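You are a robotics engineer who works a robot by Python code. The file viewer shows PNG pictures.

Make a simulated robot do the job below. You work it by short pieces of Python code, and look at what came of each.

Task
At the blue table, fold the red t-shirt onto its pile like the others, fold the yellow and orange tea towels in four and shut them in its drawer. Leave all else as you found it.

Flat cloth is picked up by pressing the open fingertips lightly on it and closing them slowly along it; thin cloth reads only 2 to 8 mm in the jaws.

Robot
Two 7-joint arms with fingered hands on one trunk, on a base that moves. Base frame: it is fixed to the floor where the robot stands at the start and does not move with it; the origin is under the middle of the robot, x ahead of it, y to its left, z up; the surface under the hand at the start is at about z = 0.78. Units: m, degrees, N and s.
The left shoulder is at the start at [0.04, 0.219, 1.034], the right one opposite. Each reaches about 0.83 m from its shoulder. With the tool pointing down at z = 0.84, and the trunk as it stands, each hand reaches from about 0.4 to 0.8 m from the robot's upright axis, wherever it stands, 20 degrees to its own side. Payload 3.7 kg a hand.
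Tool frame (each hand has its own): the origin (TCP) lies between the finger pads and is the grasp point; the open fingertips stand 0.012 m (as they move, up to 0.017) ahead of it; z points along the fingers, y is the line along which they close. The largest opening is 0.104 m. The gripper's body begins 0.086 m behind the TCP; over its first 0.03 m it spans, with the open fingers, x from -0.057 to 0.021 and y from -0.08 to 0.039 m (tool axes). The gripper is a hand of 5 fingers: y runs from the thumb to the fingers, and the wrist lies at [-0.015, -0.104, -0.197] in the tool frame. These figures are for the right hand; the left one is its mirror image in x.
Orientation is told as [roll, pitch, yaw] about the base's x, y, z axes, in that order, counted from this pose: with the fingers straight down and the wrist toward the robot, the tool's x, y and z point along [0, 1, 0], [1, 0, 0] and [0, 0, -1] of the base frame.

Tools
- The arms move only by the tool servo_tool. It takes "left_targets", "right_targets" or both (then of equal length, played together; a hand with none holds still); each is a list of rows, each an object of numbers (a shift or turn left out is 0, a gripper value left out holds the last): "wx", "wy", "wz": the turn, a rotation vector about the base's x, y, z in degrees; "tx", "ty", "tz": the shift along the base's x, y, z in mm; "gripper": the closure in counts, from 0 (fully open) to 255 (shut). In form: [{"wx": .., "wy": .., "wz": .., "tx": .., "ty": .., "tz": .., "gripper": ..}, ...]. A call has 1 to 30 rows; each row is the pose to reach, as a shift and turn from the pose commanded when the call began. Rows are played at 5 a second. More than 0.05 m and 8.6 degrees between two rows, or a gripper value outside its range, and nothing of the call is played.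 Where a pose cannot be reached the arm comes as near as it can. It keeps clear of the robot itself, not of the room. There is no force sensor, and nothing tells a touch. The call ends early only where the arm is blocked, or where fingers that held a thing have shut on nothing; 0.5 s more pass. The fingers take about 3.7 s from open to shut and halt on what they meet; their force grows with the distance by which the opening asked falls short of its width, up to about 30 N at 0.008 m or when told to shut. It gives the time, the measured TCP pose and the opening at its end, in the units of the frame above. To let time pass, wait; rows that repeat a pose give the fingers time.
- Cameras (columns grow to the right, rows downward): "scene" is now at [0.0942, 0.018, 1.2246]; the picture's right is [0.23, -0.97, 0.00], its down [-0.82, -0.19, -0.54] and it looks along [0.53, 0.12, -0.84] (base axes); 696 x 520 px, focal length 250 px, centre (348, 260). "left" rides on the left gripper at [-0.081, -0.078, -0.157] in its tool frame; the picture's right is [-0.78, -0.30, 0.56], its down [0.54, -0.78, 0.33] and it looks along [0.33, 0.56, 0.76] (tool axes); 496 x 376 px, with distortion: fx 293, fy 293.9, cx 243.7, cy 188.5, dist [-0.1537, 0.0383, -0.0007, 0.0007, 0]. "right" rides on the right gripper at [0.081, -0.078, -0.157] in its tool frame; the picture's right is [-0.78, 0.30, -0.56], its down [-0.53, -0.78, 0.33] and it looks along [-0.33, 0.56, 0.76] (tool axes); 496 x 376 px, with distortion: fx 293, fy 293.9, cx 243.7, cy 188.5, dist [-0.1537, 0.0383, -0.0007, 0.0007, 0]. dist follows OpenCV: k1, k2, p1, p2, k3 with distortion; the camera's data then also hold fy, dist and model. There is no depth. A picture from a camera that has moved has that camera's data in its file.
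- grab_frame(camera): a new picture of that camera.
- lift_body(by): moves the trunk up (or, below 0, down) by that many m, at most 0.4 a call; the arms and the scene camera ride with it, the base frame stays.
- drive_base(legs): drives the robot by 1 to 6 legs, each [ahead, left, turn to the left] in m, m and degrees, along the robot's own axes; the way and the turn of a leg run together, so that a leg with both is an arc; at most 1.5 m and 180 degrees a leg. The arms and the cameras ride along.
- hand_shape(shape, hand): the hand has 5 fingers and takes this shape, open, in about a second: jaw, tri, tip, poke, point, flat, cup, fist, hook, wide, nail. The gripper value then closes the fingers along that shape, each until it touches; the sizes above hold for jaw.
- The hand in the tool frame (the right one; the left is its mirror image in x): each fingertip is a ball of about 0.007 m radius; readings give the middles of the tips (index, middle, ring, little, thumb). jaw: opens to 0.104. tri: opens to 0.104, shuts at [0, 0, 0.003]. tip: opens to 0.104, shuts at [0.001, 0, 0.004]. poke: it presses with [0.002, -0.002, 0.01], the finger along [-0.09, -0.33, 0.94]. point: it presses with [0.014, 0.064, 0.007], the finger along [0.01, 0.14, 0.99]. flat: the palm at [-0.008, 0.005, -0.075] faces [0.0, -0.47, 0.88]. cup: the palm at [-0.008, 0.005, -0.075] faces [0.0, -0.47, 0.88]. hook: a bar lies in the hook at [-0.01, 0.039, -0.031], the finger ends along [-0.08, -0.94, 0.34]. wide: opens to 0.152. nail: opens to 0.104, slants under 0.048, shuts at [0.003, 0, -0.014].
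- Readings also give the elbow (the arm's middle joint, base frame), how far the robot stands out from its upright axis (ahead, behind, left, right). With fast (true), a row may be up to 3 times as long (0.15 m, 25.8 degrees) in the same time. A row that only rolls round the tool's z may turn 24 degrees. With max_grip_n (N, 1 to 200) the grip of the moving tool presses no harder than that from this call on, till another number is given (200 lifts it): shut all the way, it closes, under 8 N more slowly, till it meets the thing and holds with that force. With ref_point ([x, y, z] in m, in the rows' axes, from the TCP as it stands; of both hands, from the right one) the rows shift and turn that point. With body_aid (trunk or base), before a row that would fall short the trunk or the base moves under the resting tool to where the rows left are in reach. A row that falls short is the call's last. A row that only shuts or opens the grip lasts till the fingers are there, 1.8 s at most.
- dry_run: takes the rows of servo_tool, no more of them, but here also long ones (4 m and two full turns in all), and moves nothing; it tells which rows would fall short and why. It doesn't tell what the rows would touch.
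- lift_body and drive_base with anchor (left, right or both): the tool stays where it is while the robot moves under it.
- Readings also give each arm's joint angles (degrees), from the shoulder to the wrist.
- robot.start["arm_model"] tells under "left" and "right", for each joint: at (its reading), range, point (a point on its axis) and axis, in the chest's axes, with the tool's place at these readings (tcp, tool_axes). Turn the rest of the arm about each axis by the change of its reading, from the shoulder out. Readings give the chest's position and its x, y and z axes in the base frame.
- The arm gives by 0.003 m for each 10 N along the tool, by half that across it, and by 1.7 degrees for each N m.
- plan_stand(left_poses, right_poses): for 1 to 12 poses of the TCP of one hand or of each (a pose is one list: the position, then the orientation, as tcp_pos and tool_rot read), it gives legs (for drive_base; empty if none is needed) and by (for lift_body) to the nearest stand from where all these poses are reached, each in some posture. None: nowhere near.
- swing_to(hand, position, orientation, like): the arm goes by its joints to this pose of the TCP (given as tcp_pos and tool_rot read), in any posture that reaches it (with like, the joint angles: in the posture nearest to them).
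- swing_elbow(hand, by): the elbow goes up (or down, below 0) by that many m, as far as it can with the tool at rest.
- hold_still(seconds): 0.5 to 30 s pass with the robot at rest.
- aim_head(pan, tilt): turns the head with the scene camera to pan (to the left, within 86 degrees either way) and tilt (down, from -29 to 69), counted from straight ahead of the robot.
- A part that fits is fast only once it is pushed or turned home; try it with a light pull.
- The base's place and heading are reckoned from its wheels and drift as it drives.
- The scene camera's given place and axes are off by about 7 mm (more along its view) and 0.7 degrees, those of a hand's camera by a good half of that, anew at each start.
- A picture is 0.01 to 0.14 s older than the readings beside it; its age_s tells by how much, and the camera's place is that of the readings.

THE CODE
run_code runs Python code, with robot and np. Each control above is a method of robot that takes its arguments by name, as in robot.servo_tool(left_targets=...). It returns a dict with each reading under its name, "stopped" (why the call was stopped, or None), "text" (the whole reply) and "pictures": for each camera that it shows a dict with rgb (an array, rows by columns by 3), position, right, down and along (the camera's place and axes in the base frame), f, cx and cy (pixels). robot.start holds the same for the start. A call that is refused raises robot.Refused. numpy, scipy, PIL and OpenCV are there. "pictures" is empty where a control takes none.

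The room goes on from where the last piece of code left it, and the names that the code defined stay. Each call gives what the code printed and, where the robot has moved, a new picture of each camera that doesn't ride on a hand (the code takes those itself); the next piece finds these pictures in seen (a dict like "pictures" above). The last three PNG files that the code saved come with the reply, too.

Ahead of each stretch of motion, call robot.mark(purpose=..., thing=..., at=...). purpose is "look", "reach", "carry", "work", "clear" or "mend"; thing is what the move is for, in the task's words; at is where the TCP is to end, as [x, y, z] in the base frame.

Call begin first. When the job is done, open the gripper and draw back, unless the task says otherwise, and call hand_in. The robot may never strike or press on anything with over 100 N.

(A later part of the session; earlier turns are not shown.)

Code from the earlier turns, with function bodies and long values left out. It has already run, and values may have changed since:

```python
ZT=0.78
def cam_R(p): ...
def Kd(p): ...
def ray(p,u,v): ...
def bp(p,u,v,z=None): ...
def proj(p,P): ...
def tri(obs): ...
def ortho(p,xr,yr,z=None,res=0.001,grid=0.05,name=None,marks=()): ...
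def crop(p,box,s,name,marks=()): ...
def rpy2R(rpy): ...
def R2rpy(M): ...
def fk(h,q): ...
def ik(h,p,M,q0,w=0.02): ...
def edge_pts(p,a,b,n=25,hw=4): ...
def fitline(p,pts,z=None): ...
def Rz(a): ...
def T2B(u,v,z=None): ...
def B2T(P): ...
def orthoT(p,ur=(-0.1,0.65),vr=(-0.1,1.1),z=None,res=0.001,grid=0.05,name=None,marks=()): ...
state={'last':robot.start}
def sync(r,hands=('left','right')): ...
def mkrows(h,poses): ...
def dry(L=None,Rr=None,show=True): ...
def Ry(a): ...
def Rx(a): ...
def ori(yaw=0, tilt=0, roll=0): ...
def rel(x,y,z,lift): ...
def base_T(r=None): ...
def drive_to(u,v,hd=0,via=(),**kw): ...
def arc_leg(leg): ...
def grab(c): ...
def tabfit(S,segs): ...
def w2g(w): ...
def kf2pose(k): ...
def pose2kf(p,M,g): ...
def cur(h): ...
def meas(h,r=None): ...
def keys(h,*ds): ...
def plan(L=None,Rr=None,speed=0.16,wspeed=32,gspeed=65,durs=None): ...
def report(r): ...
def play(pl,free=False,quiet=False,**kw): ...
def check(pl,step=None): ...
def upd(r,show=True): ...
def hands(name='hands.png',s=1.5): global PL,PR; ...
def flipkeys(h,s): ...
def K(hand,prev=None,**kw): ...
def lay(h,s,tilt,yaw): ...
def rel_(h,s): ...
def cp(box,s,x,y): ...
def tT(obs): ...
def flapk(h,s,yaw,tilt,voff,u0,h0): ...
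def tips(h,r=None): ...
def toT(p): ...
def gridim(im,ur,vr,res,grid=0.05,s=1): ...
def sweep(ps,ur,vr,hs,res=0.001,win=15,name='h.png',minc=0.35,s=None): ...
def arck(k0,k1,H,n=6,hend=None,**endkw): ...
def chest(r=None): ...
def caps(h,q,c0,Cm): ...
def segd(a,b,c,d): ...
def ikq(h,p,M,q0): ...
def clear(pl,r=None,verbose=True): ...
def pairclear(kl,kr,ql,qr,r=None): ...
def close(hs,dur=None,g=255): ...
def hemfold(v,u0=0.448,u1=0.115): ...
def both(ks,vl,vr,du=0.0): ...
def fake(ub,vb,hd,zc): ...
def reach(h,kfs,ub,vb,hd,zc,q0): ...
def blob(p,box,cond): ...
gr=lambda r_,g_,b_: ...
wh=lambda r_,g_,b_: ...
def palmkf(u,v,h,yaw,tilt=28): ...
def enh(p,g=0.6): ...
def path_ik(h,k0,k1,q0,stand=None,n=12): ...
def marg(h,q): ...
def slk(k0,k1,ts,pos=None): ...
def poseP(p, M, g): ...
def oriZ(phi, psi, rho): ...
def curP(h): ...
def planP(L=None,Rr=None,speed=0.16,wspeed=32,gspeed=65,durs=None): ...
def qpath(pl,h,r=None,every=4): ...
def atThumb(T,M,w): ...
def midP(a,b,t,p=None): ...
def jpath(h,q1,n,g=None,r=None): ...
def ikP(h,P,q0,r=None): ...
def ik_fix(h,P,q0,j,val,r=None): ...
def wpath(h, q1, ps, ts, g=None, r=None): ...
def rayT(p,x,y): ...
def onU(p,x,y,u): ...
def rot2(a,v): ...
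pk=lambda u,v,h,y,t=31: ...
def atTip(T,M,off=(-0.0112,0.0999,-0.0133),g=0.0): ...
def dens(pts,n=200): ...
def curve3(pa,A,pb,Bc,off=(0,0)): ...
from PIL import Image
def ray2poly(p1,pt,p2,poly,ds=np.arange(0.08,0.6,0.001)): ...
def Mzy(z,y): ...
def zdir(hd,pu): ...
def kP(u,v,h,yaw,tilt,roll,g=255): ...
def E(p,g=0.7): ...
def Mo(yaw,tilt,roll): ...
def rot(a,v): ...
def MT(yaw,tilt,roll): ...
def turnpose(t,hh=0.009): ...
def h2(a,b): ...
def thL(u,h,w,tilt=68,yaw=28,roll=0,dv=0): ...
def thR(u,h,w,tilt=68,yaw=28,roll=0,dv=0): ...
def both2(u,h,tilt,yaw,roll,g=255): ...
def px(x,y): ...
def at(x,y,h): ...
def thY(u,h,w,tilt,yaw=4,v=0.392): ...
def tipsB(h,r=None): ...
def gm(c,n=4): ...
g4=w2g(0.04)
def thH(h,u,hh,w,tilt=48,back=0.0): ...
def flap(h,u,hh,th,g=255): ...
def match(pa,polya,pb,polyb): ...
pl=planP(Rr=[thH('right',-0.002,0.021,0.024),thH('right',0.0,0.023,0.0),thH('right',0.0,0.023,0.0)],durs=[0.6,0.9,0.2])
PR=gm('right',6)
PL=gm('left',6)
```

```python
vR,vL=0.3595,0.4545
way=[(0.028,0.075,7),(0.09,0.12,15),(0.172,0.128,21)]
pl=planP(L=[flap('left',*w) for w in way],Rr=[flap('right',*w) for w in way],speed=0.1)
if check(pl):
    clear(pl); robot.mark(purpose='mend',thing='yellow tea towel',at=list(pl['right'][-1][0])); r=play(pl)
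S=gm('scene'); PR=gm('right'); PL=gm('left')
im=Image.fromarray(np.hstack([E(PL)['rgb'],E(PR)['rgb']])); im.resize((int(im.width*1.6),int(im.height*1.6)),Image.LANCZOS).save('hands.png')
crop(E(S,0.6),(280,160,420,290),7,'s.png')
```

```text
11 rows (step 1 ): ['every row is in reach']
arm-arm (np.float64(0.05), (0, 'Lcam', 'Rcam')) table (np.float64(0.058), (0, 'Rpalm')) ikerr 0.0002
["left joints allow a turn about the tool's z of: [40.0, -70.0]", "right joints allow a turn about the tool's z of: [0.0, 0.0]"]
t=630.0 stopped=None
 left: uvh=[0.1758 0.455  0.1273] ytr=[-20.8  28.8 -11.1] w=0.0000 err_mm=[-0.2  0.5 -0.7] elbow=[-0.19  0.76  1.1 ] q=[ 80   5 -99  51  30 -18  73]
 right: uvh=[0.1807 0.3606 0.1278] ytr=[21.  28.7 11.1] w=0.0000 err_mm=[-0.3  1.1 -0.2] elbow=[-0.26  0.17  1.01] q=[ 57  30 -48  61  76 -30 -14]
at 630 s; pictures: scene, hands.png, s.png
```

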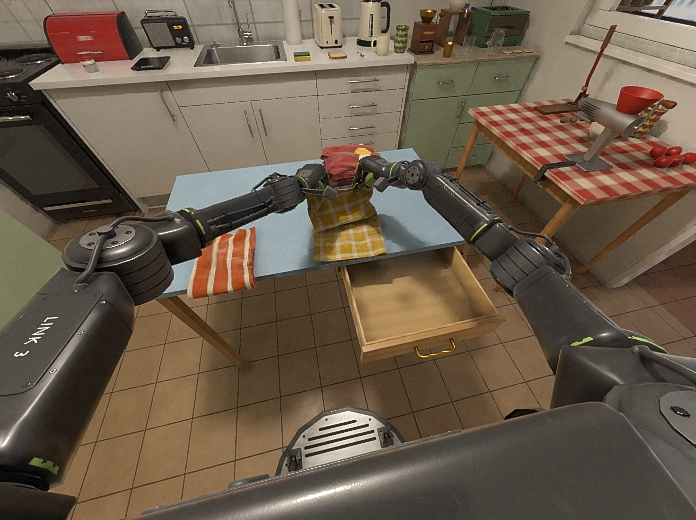

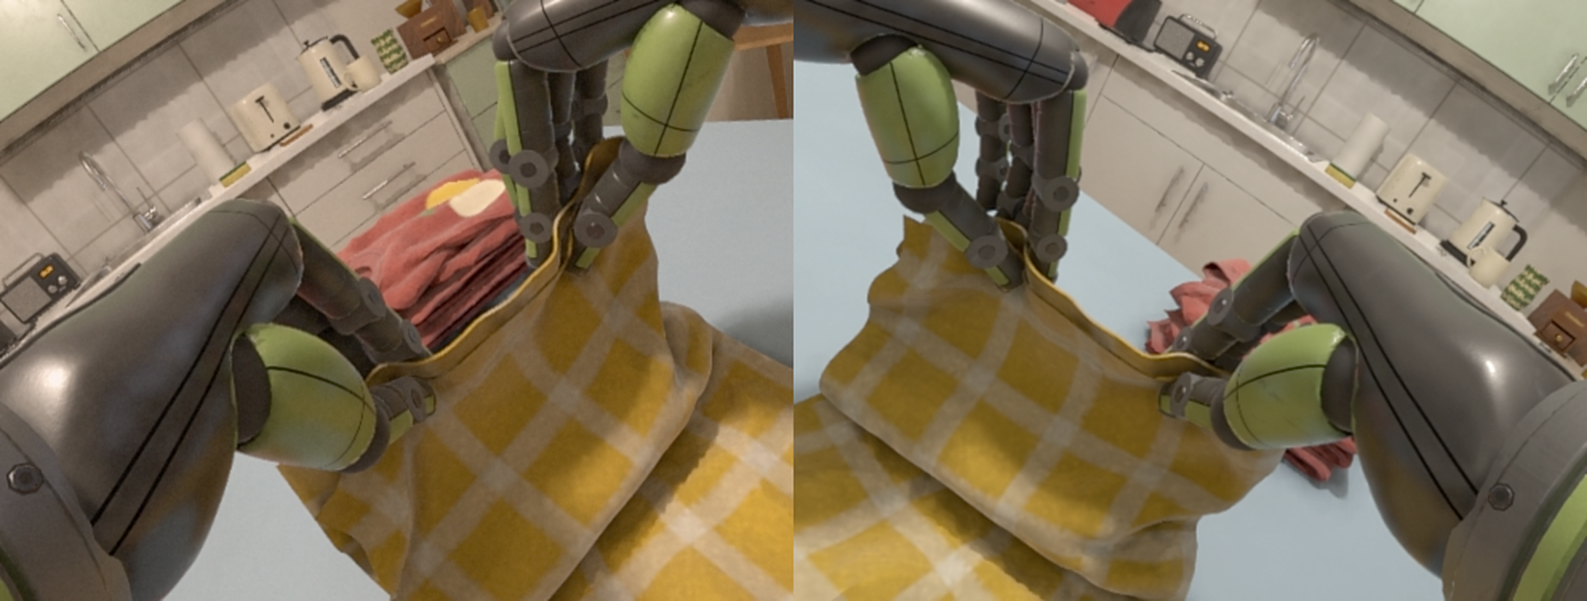

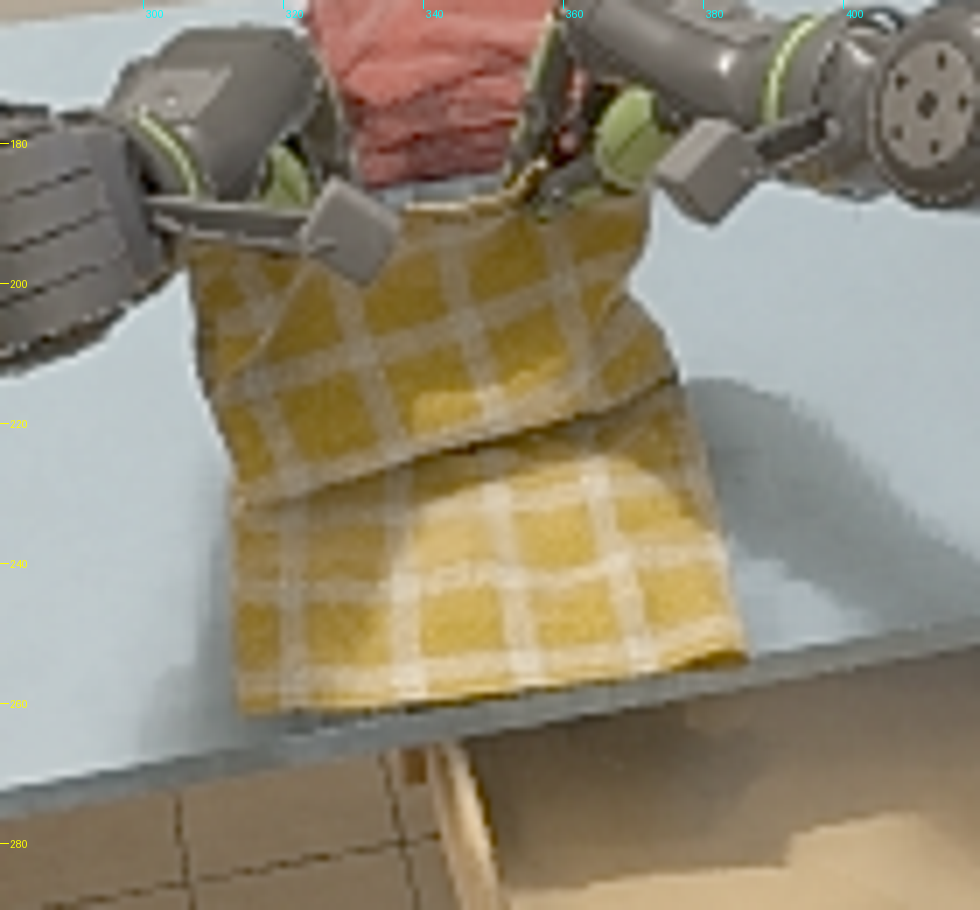

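```python
way=[(0.172,0.17,21)]
pl=planP(L=[flap('left',*w) for w in way],Rr=[flap('right',*w) for w in way],speed=0.06)
if check(pl):
    clear(pl); r=play(pl)
S=gm('scene'); PR=gm('right'); PL=gm('left')
im=Image.fromarray(np.hstack([E(PL)['rgb'],E(PR)['rgb']])); im.resize((int(im.width*1.6),int(im.height*1.6)),Image.LANCZOS).save('hands.png')
crop(E(S,0.6),(280,150,420,290),7,'s.png')
```

```text
4 rows (step 1 ): ['every row is in reach']
arm-arm (np.float64(0.05), (0, 'Lcam', 'Rcam')) table (np.float64(0.16), (0, 'Rpalm')) ikerr 0.0002
["left joints allow a turn about the tool's z of: [10.0, -70.0]", "right joints allow a turn about the tool's z of: [0.0, 0.0]"]
t=631.3 stopped=None
 left: uvh=[0.1754 0.4547 0.1698] ytr=[-20.9  28.8 -11.1] w=0.0000 err_mm=[-0.6  0.2 -0.2] elbow=[-0.19  0.77  1.13] q=[  85    7 -100   56   38  -21   70]
 right: uvh=[0.1802 0.3599 0.1701] ytr=[20.9 28.7 11.1] w=0.0000 err_mm=[-0.8  0.4  0.1] elbow=[-0.25  0.16  1.03] q=[ 60  32 -48  65  73 -35  -8]
at 632 s; pictures: scene, hands.png, s.png
```

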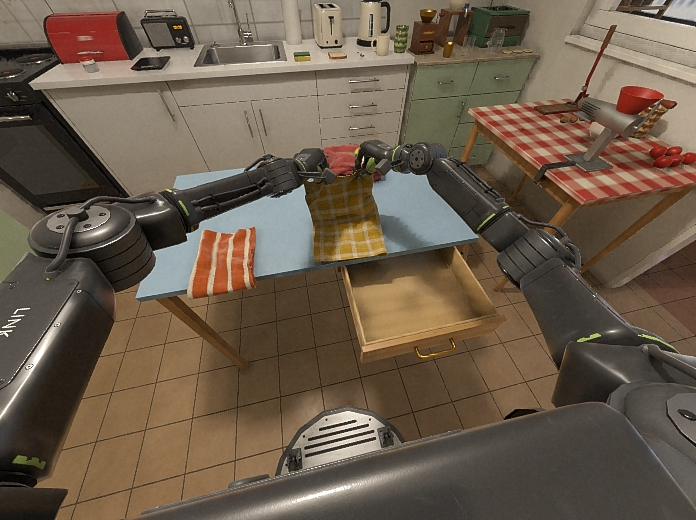

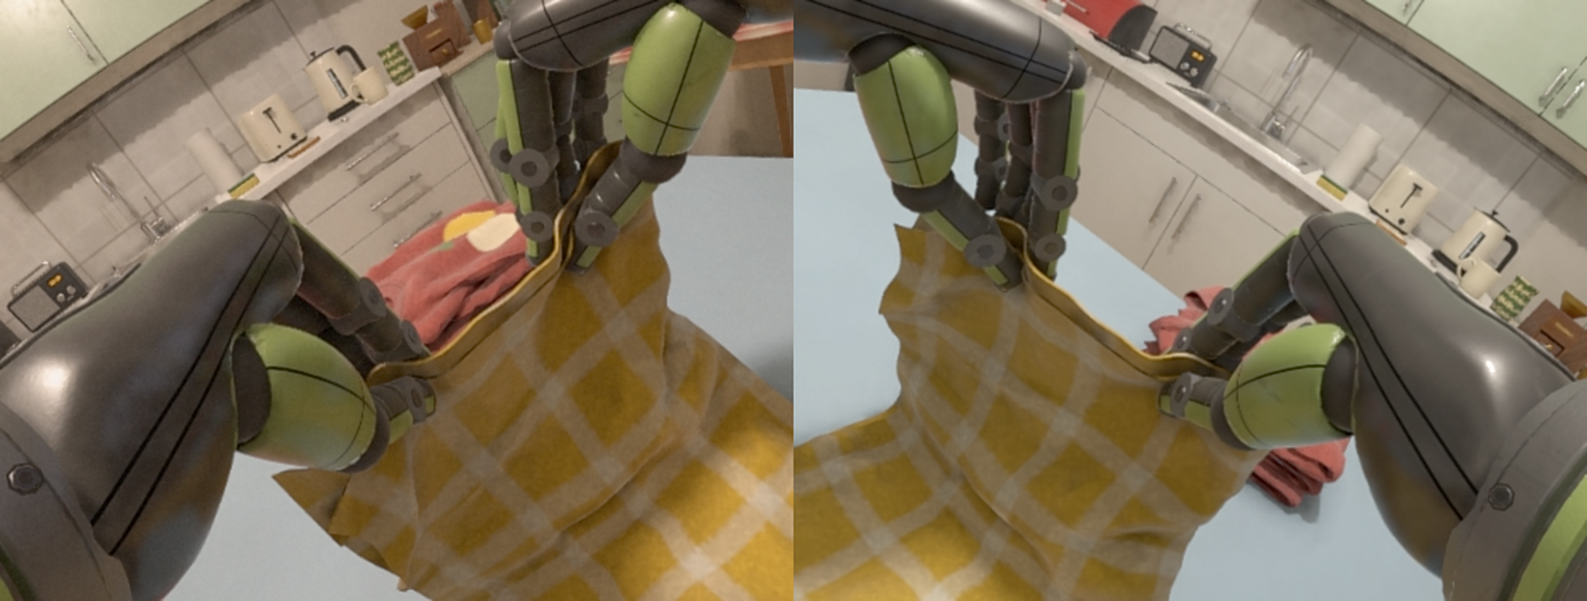

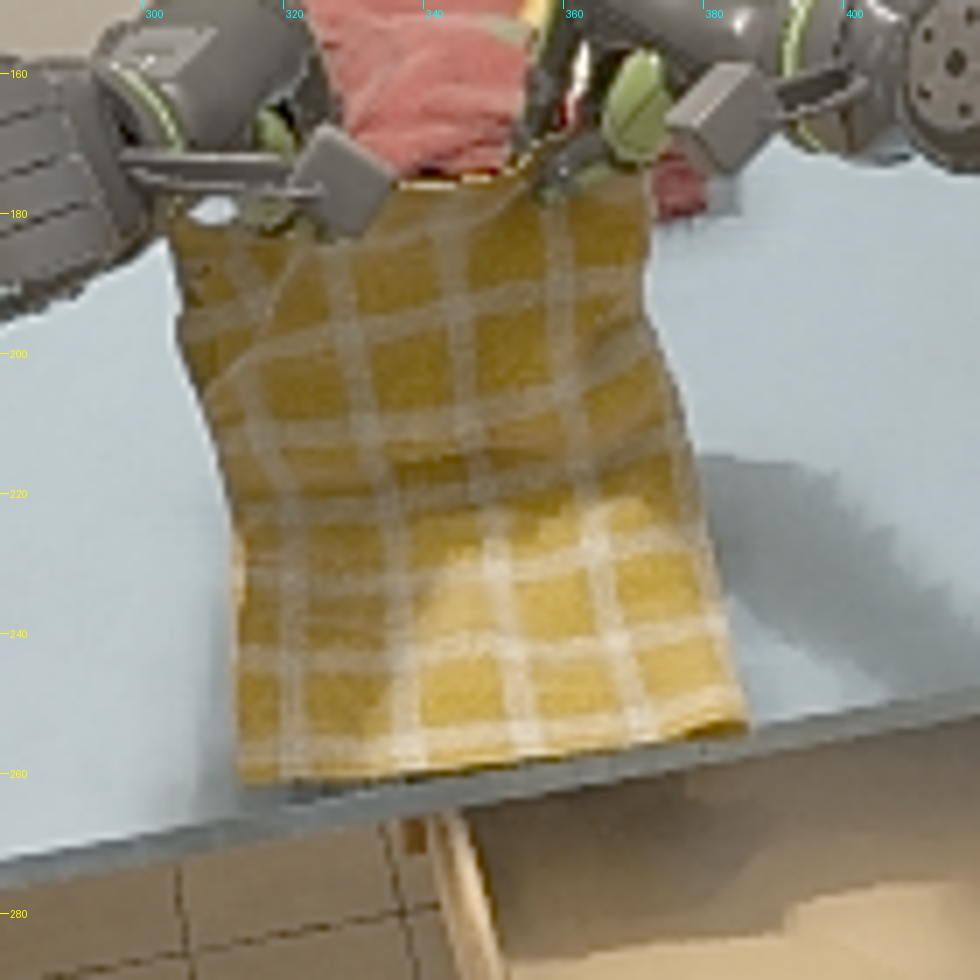

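```python
way=[(0.186,0.155,19),(0.148,0.152,17),(0.10,0.138,14),(0.06,0.108,10),(0.037,0.068,6),(0.026,0.036,3)]
pl=planP(L=[flap('left',*w) for w in way],Rr=[flap('right',*w) for w in way],speed=[0.05,0.08,0.1,0.1,0.09,0.07])
if check(pl):
    clear(pl); robot.mark(purpose='work',thing='yellow tea towel',at=list(pl['right'][-1][0])); r=play(pl)
S=gm('scene'); PR=gm('right',6); PL=gm('left',6)
crop(E(PR,0.5),(40,90,330,376),4,'r.png')
crop(E(PL,0.5),(150,60,470,376),4,'l.png')
crop(E(S,0.6),(290,195,420,290),8,'s.png')
```

```text
15 rows (step 1 ): ['every row is in reach']
arm-arm (np.float64(0.05), (0, 'Lcam', 'Rcam')) table (np.float64(0.048), (14, 'Rpalm')) ikerr 0.0002
["left joints allow a turn about the tool's z of: [310.0, -90.0]", "right joints allow a turn about the tool's z of: [40.0, -280.0]"]
t=636.1 stopped=None
 left: uvh=[0.0301 0.4549 0.036 ] ytr=[-26.5  45.1  -2.2] w=0.0000 err_mm=[ 0.1  0.4 -0. ] elbow=[-0.27  0.83  0.95] q=[ 47  17 -83  84 -41 -39  99]
 right: uvh=[0.0346 0.3606 0.0364] ytr=[26.2 45.3  2.3] w=0.0000 err_mm=[-0.4  1.1  0.4] elbow=[-0.41  0.12  0.92] q=[ 18  40 -36  92  37  -2   7]
at 636 s; pictures: scene, r.png, l.png, s.png
```

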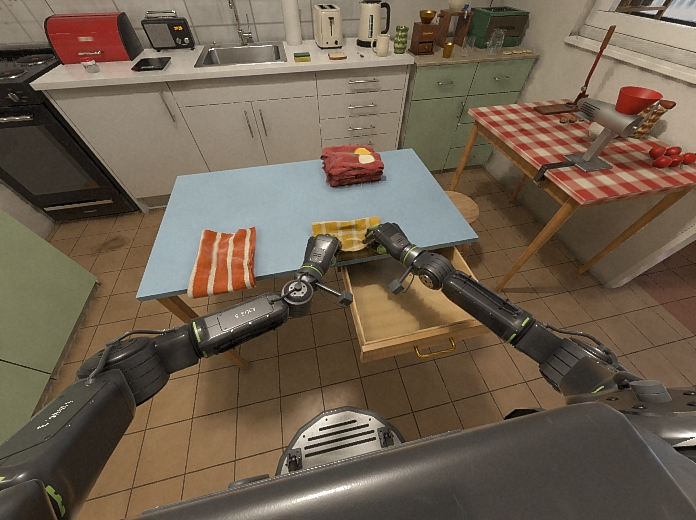

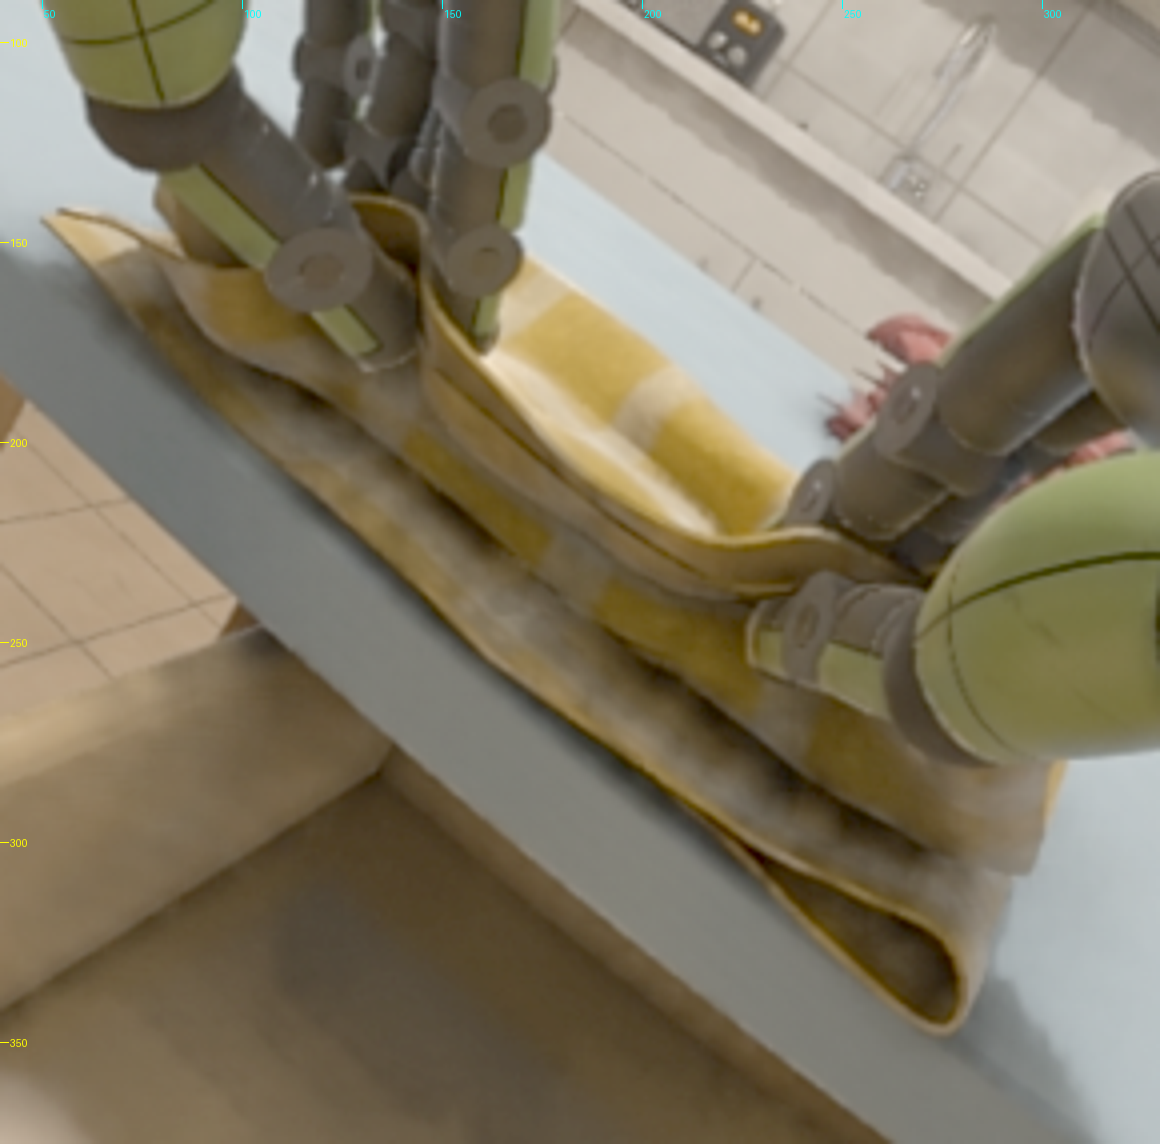

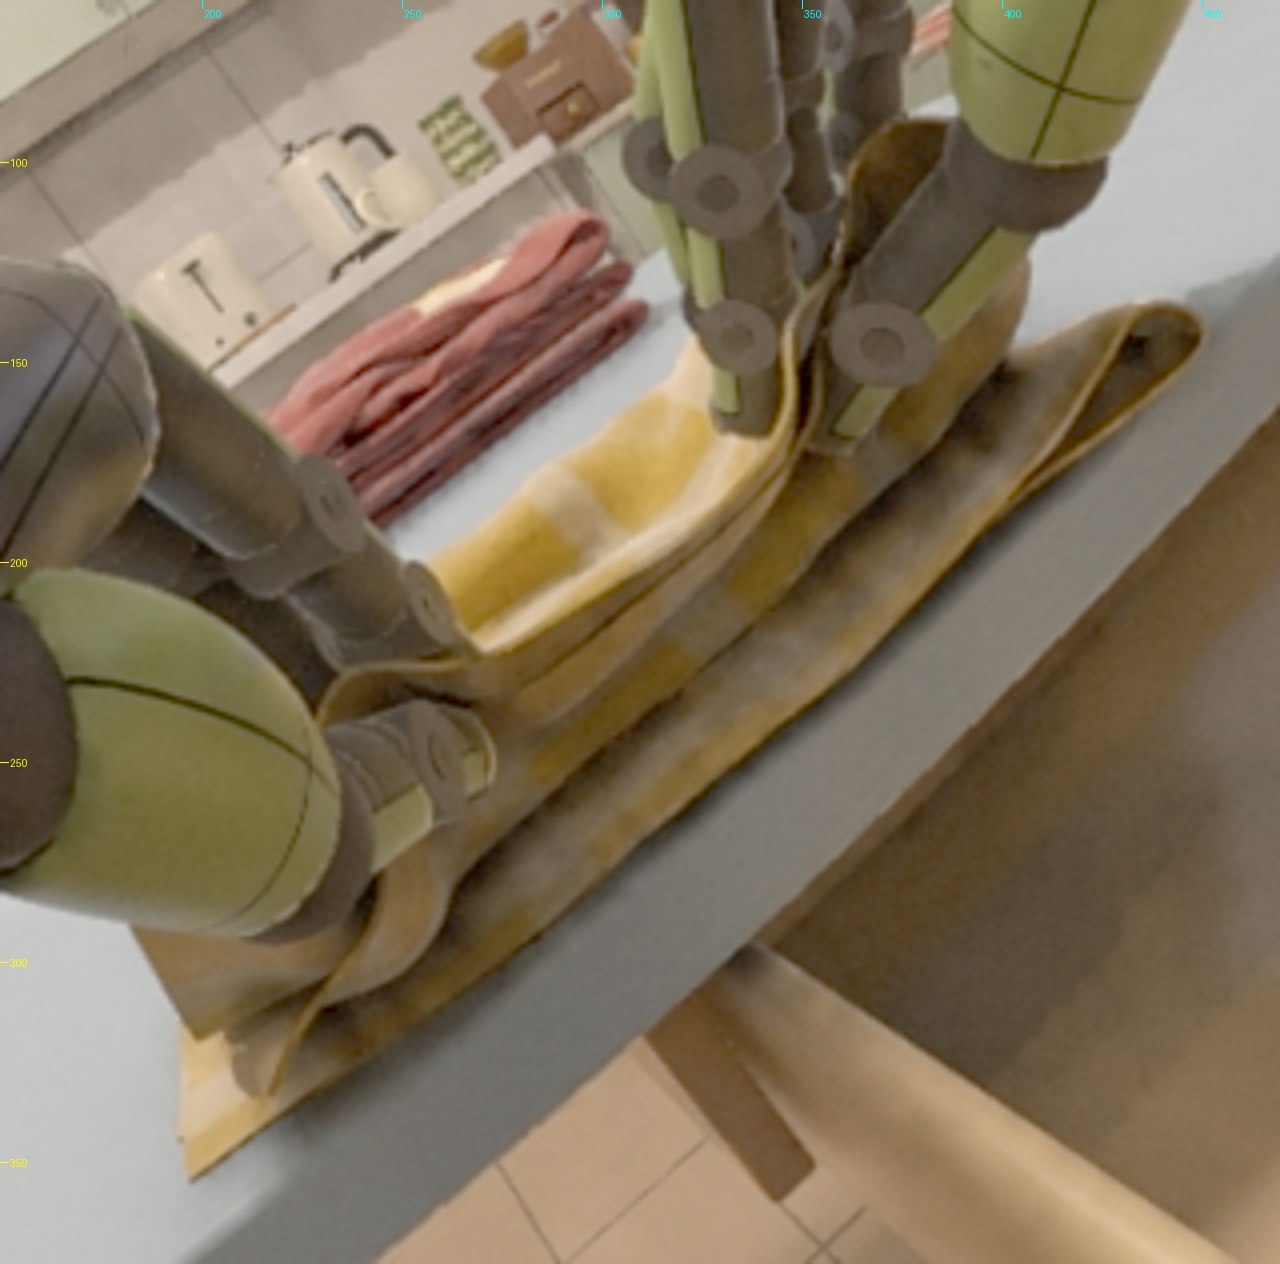

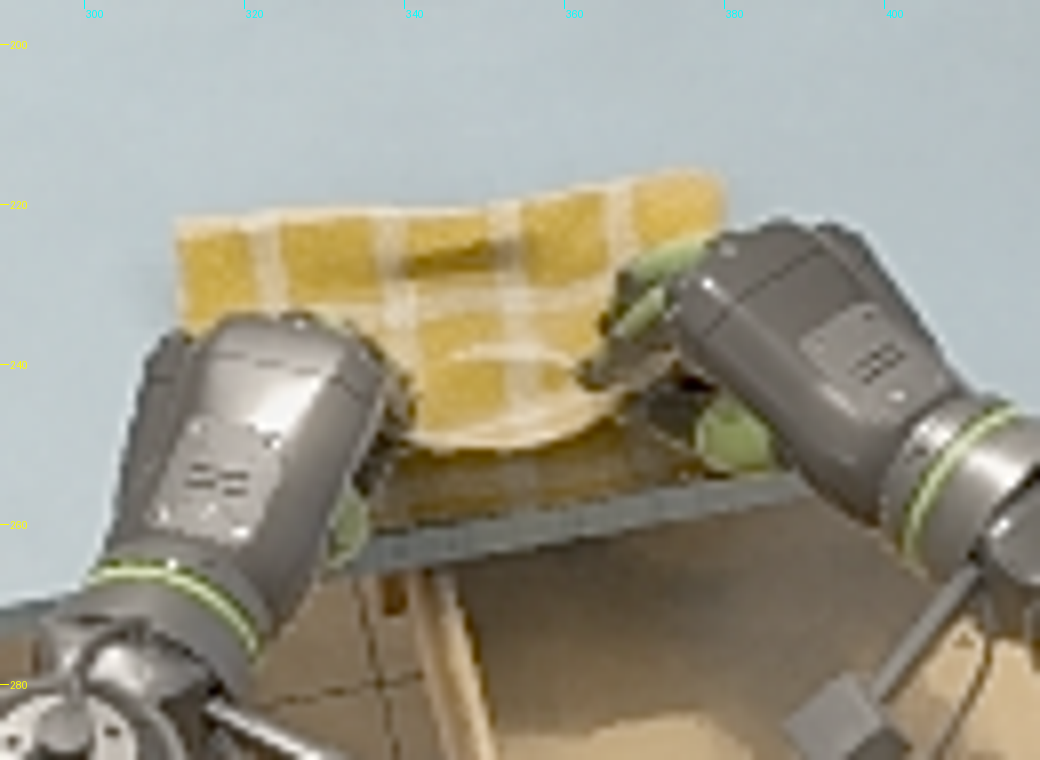

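```python
way=[(0.016,0.029,1),(0.013,0.022,0)]
pl=planP(L=[flap('left',*w) for w in way],Rr=[flap('right',*w) for w in way],speed=0.03)
if check(pl):
    r=play(pl)
print(tips('left').round(3),tips('right').round(3))
S=gm('scene'); PR=gm('right',6); PL=gm('left',6)
crop(E(PR,0.5),(40,90,330,376),4,'r.png')
crop(E(PL,0.5),(150,60,470,376),4,'l.png')
crop(E(S,0.6),(290,195,420,290),8,'s.png')
```

```text
4 rows (step 1 ): ['every row is in reach']
["left joints allow a turn about the tool's z of: [310.0, -80.0]", "right joints allow a turn about the tool's z of: [40.0, -270.0]"]
t=637.4 stopped=None
 left: uvh=[0.0171 0.4553 0.0227] ytr=[-27.9  48.   -0.1] w=0.0000 err_mm=[0.1 0.8 0.7] elbow=[-0.29  0.83  0.93] q=[ 43  17 -83  83 -51 -40 103]
 right: uvh=[0.0211 0.3605 0.0222] ytr=[27.8 47.8  0.1] w=0.0000 err_mm=[-0.9  1.   0.2] elbow=[-0.42  0.12  0.92] q=[ 14  39 -35  91  35   3   5]
[[0.021 0.445 0.023]
 [0.025 0.464 0.02 ]
 [0.03  0.481 0.022]
 [0.031 0.497 0.032]
 [0.014 0.456 0.017]] [[0.023 0.369 0.022]
 [0.03  0.355 0.021]
 [0.035 0.336 0.021]
 [0.034 0.319 0.032]
 [0.019 0.36  0.013]]
at 641 s; pictures: scene, r.png, l.png, s.png
```

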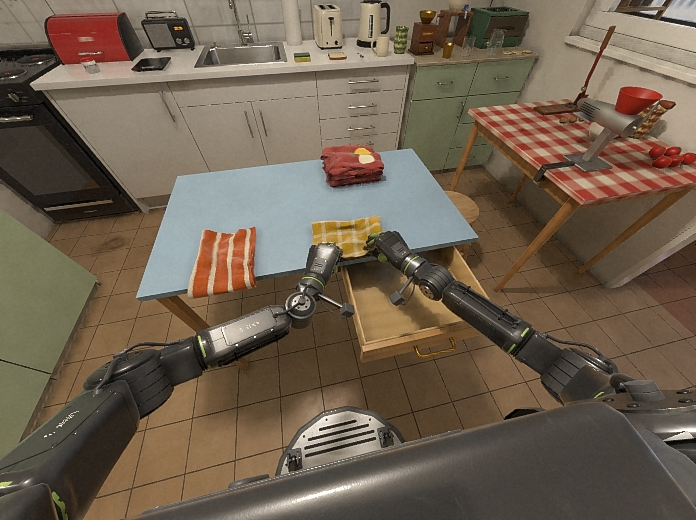

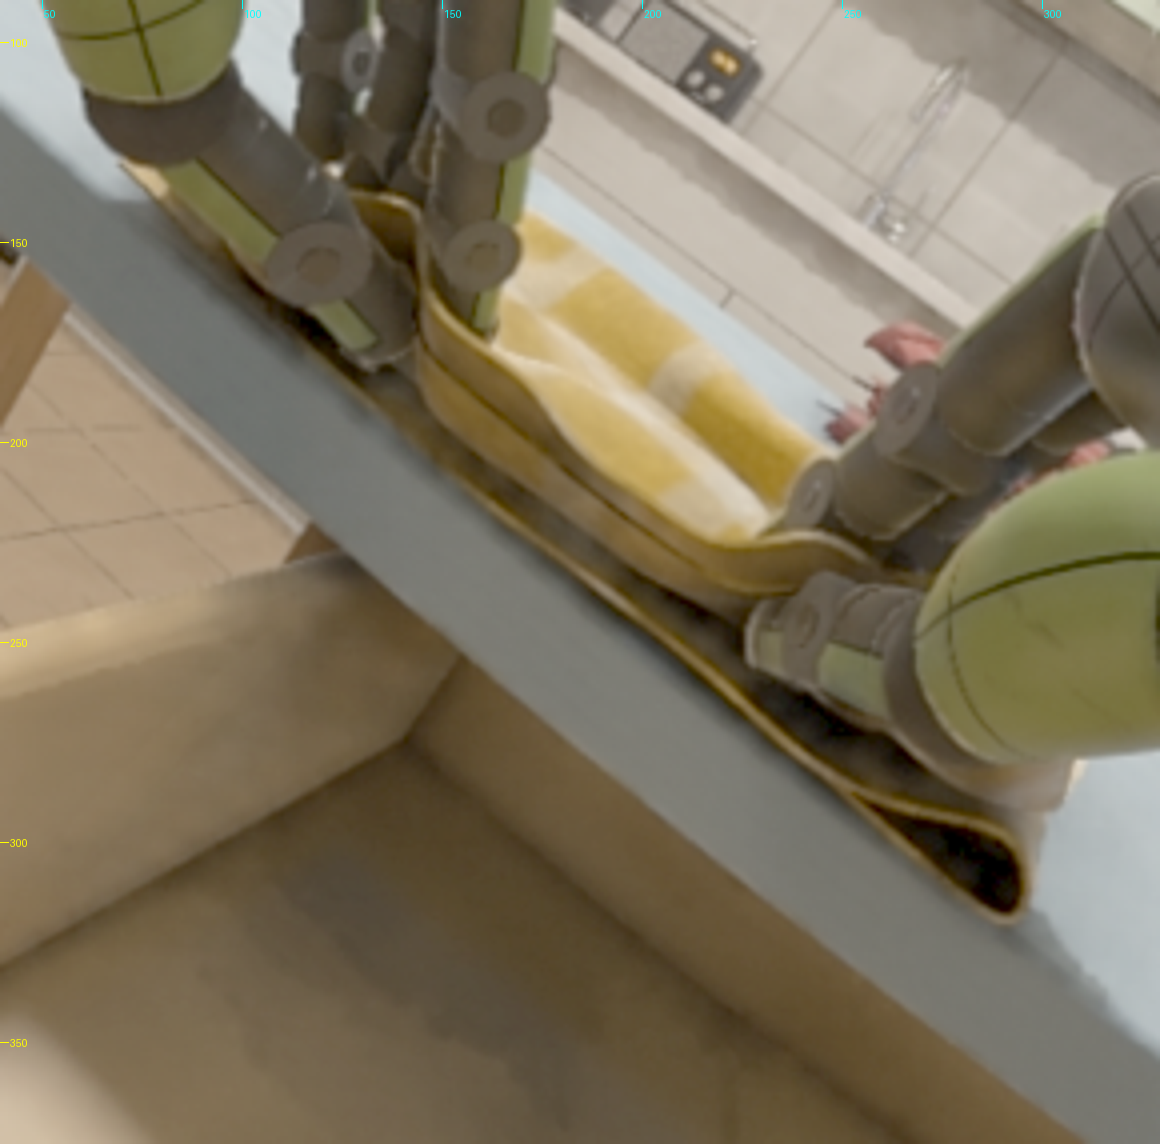

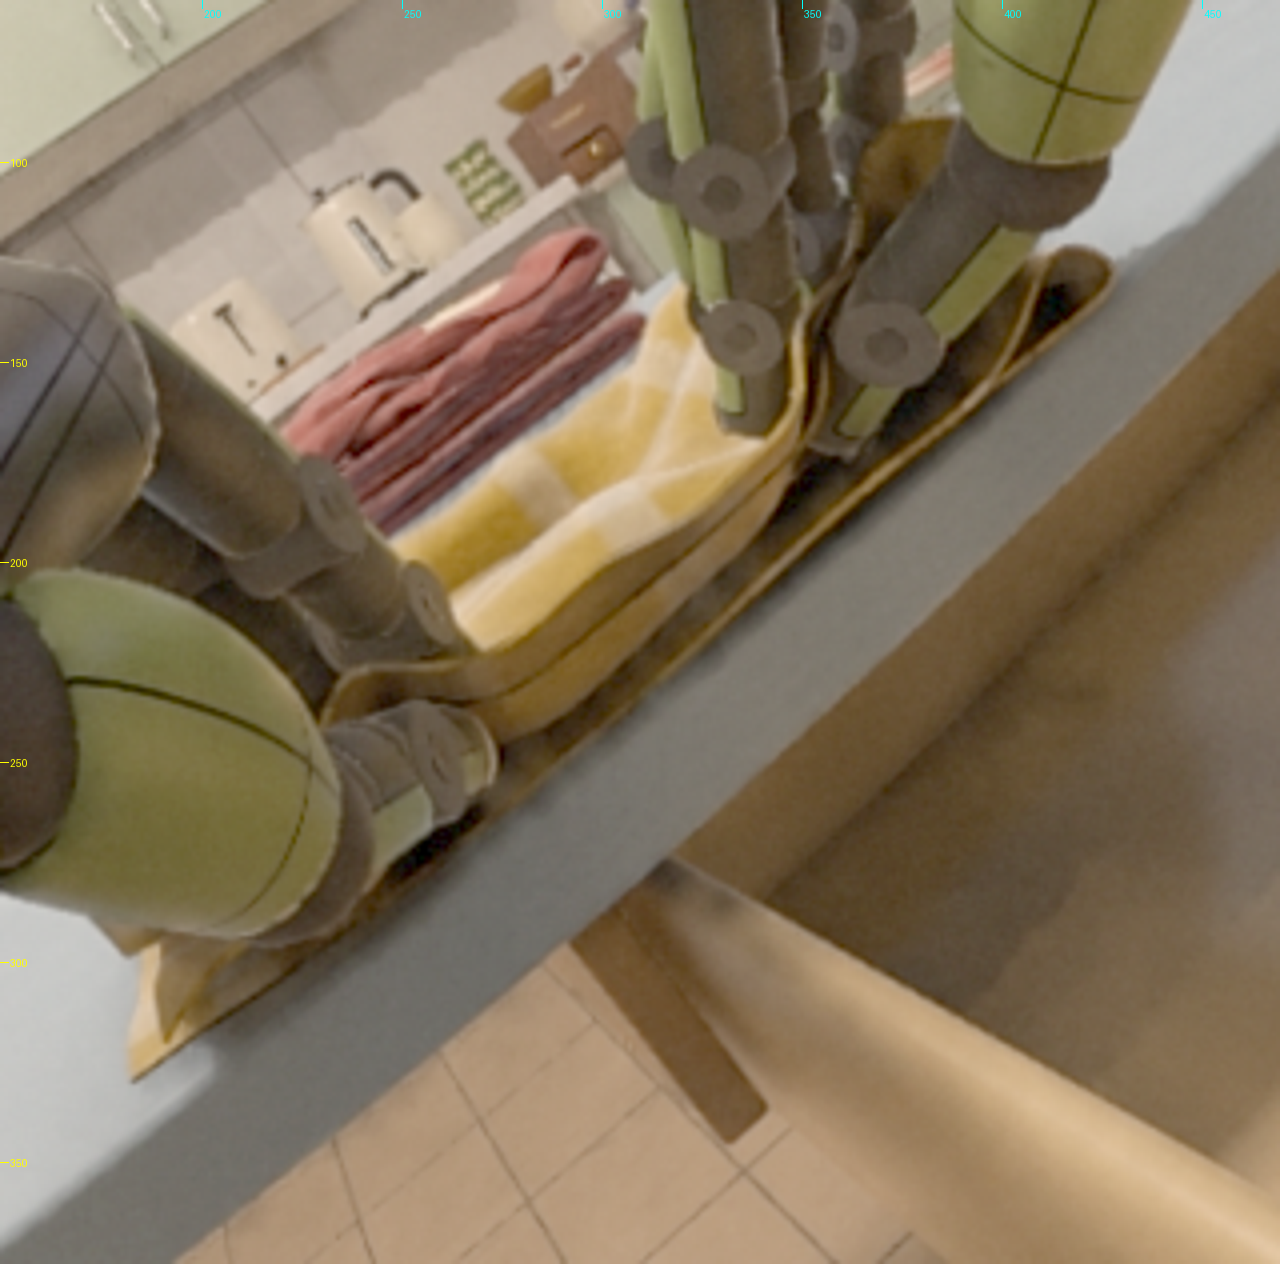

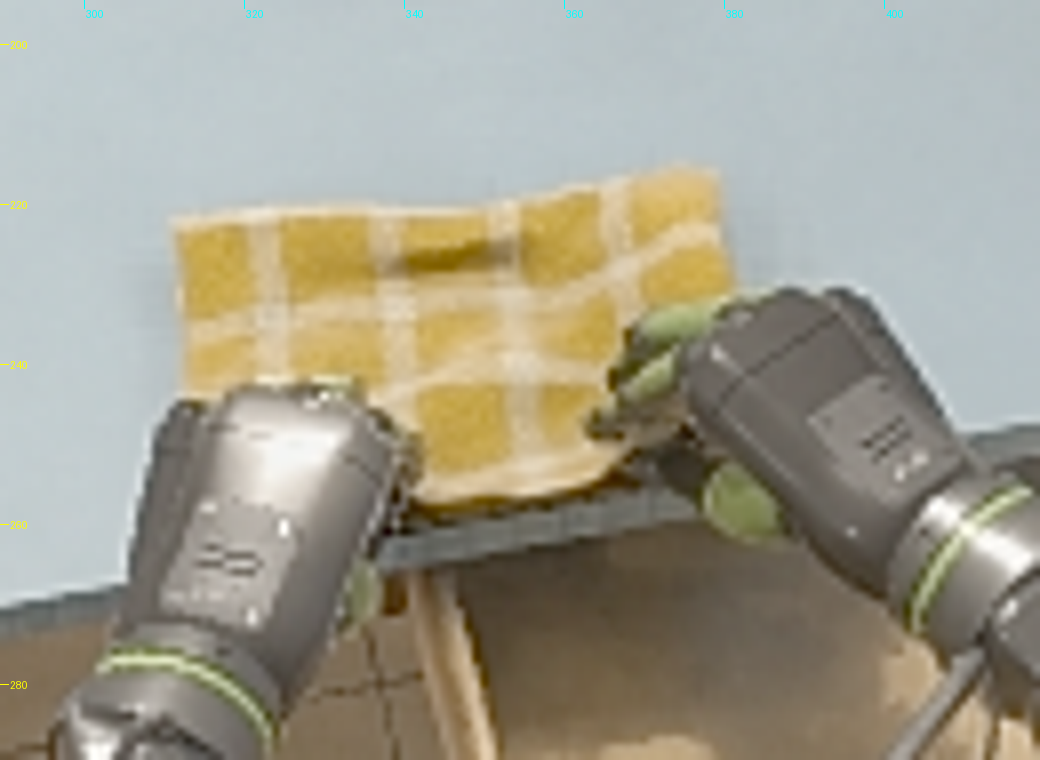

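```python
r=state['last']; ub,vb,hd=base_T(); zc=r['chest position'][2]; print(ub,vb,hd,zc)
for y0 in (45,55,65,75):
    kfs=[np.array([0.085+(0.065-0.085)*t,0.408+(0.175-0.408)*t,0.0117,y0-90*t,1.5,0,150]) for t in np.linspace(0,1,7)]
    out=reach('right',kfs,ub,vb,hd,zc,[40,27,-33,76,50,-63,-15])
    print(y0,[(o[0].round(0).tolist(),round(o[1],4),o[2].round(2).tolist()) for o in out[::3]])
for y0 in (-10,-25,-40):
    kfs=[np.array([0.075,v,0.0145,y0,1.5,0,150]) for v in np.linspace(0.78,0.34,9)]
    out=reach('left',kfs,ub,vb,hd,zc,[41,40,-60,100,-30,-60,60])
    print(y0,[(o[0].round(0).tolist(),round(o[1],4)) for o in out[::2]])
print([ (j['range']) for j in robot.start['arm_model']['right']['joints']] if 'joints' in robot.start['arm_model']['right'] else robot.start['arm_model']['right'].keys())
```

```text
-0.5387411032319971 0.5386794164327895 0.0 1.1581
45 [([48.0, 18.0, -37.0, 61.0, 55.0, -62.0, -28.0], np.float64(0.0002), [-0.26, 0.23, 0.97]), ([38.0, 27.0, -31.0, 78.0, 25.0, -65.0, 23.0], np.float64(0.0001), [-0.31, 0.18, 0.94]), ([38.0, 26.0, -24.0, 73.0, 3.0, -81.0, 57.0], np.float64(0.0001), [-0.31, 0.19, 0.94])]
55 [([52.0, 17.0, -37.0, 54.0, 64.0, -64.0, -43.0], np.float64(0.0001), [-0.25, 0.24, 0.98]), ([40.0, 30.0, -33.0, 76.0, 36.0, -61.0, 12.0], np.float64(0.0001), [-0.31, 0.17, 0.95]), ([37.0, 30.0, -26.0, 76.0, 10.0, -75.0, 50.0], np.float64(0.0001), [-0.32, 0.17, 0.95])]
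65 [([56.0, 15.0, -38.0, 45.0, 70.0, -68.0, -58.0], np.float64(0.0001), [-0.24, 0.25, 1.0]), ([42.0, 32.0, -35.0, 73.0, 46.0, -59.0, -2.0], np.float64(0.0001), [-0.3, 0.16, 0.96]), ([37.0, 34.0, -28.0, 77.0, 18.0, -69.0, 42.0], np.float64(0.0001), [-0.33, 0.15, 0.95])]
75 [([61.0, 12.0, -38.0, 32.0, 75.0, -72.0, -73.0], np.float64(0.0002), [-0.22, 0.27, 1.02]), ([44.0, 32.0, -36.0, 69.0, 57.0, -58.0, -17.0], np.float64(0.0001), [-0.3, 0.16, 0.97]), ([37.0, 38.0, -30.0, 76.0, 27.0, -64.0, 32.0], np.float64(0.0001), [-0.33, 0.13, 0.96])]
-10 [([54.0, 40.0, -64.0, 77.0, 47.0, -50.0, 28.0], np.float64(0.0)), ([56.0, 28.0, -66.0, 77.0, 36.0, -58.0, 40.0], np.float64(0.0)), ([58.0, 13.0, -68.0, 69.0, 29.0, -62.0, 47.0], np.float64(0.0)), ([61.0, -6.0, -70.0, 50.0, 25.0, -60.0, 50.0], np.float64(0.0001)), ([70.0, -23.0, -69.0, 2.0, 30.0, -43.0, 44.0], np.float64(0.19))]
-25 [([62.0, 43.0, -76.0, 72.0, 70.0, -41.0, 5.0], np.float64(0.0001)), ([64.0, 32.0, -78.0, 74.0, 55.0, -45.0, 23.0], np.float64(0.0001)), ([65.0, 17.0, -80.0, 68.0, 47.0, -49.0, 34.0], np.float64(0.0001)), ([66.0, -2.0, -81.0, 51.0, 43.0, -49.0, 37.0], np.float64(0.0001)), ([70.0, -23.0, -76.0, 2.0, 52.0, -38.0, 20.0], np.float64(0.155))]
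-40 [([69.0, 42.0, -87.0, 64.0, 98.0, -38.0, -27.0], np.float64(0.0001)), ([73.0, 32.0, -94.0, 68.0, 84.0, -34.0, -4.0], np.float64(0.0)), ([75.0, 18.0, -97.0, 63.0, 74.0, -35.0, 12.0], np.float64(0.0001)), ([74.0, -1.0, -97.0, 47.0, 72.0, -37.0, 16.0], np.float64(0.0002)), ([71.0, -23.0, -95.0, 13.0, 81.0, -35.0, 2.0], np.float64(0.1088))]
dict_keys(['at', 'range', 'point', 'axis', 'slides', 'tcp', 'tool_axes'])
at 641 s; pictures: none, as the robot has not moved
```

```python
vR,vL=0.358,0.456
Rs=[thH('right',0.004,0.015,0.014),thH('right',-0.028,0.014,0.026,48,0.005),thH('right',-0.042,0.04,0.034,45,0.008),kP(-0.005,0.37,0.115,38,26,0,g4)]
Ls=[thH('left',0.004,0.016,0.014),thH('left',-0.028,0.015,0.026,48,0.005),thH('left',-0.042,0.04,0.034,45,0.015),kP(-0.02,0.56,0.12,-24,30,0,g4)]
pl=planP(L=Ls,Rr=Rs,speed=[0.05,0.06,0.1,0.15])
if check(pl):
    clear(pl); robot.mark(purpose='clear',thing='yellow tea towel',at=list(pl['right'][-1][0])); r=play(pl)
S=gm('scene',6); PR=gm('right',6); PL=gm('left',6)
im=Image.fromarray(np.hstack([E(PL)['rgb'],E(PR)['rgb']])); im.resize((int(im.width*1.6),int(im.height*1.6)),Image.LANCZOS).save('hands.png')
crop(E(S,0.6),(290,195,420,290),8,'s.png')
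orthoT(E(PR),(-0.1,0.25),(0.25,0.58),ZT+0.006,0.0004,name='o.png')
```

```text
11 rows (step 1 ): ['every row is in reach']
arm-arm (np.float64(0.046), (2, 'Lcam', 'Rcam')) table (np.float64(0.037), (0, 'Rpalm')) ikerr 0.0003
["left joints allow a turn about the tool's z of: [330.0, -100.0]", "right joints allow a turn about the tool's z of: [120.0, -180.0]"]
t=643.8 stopped=None
 left: uvh=[-0.0195  0.561   0.1206] ytr=[-24.1  30.2  -0.2] w=0.0391 err_mm=[0.5 1.  0.6] elbow=[-0.27  0.93  1.03] q=[ 60  38 -84 116   1 -56  75]
 right: uvh=[-0.0051  0.3713  0.1149] ytr=[37.9 25.9  0.1] w=0.0397 err_mm=[-0.1  1.3 -0.1] elbow=[-0.38  0.08  0.99] q=[ 32  50 -39 108  57 -37   2]
at 644 s; pictures: scene, hands.png, s.png, o.png
```

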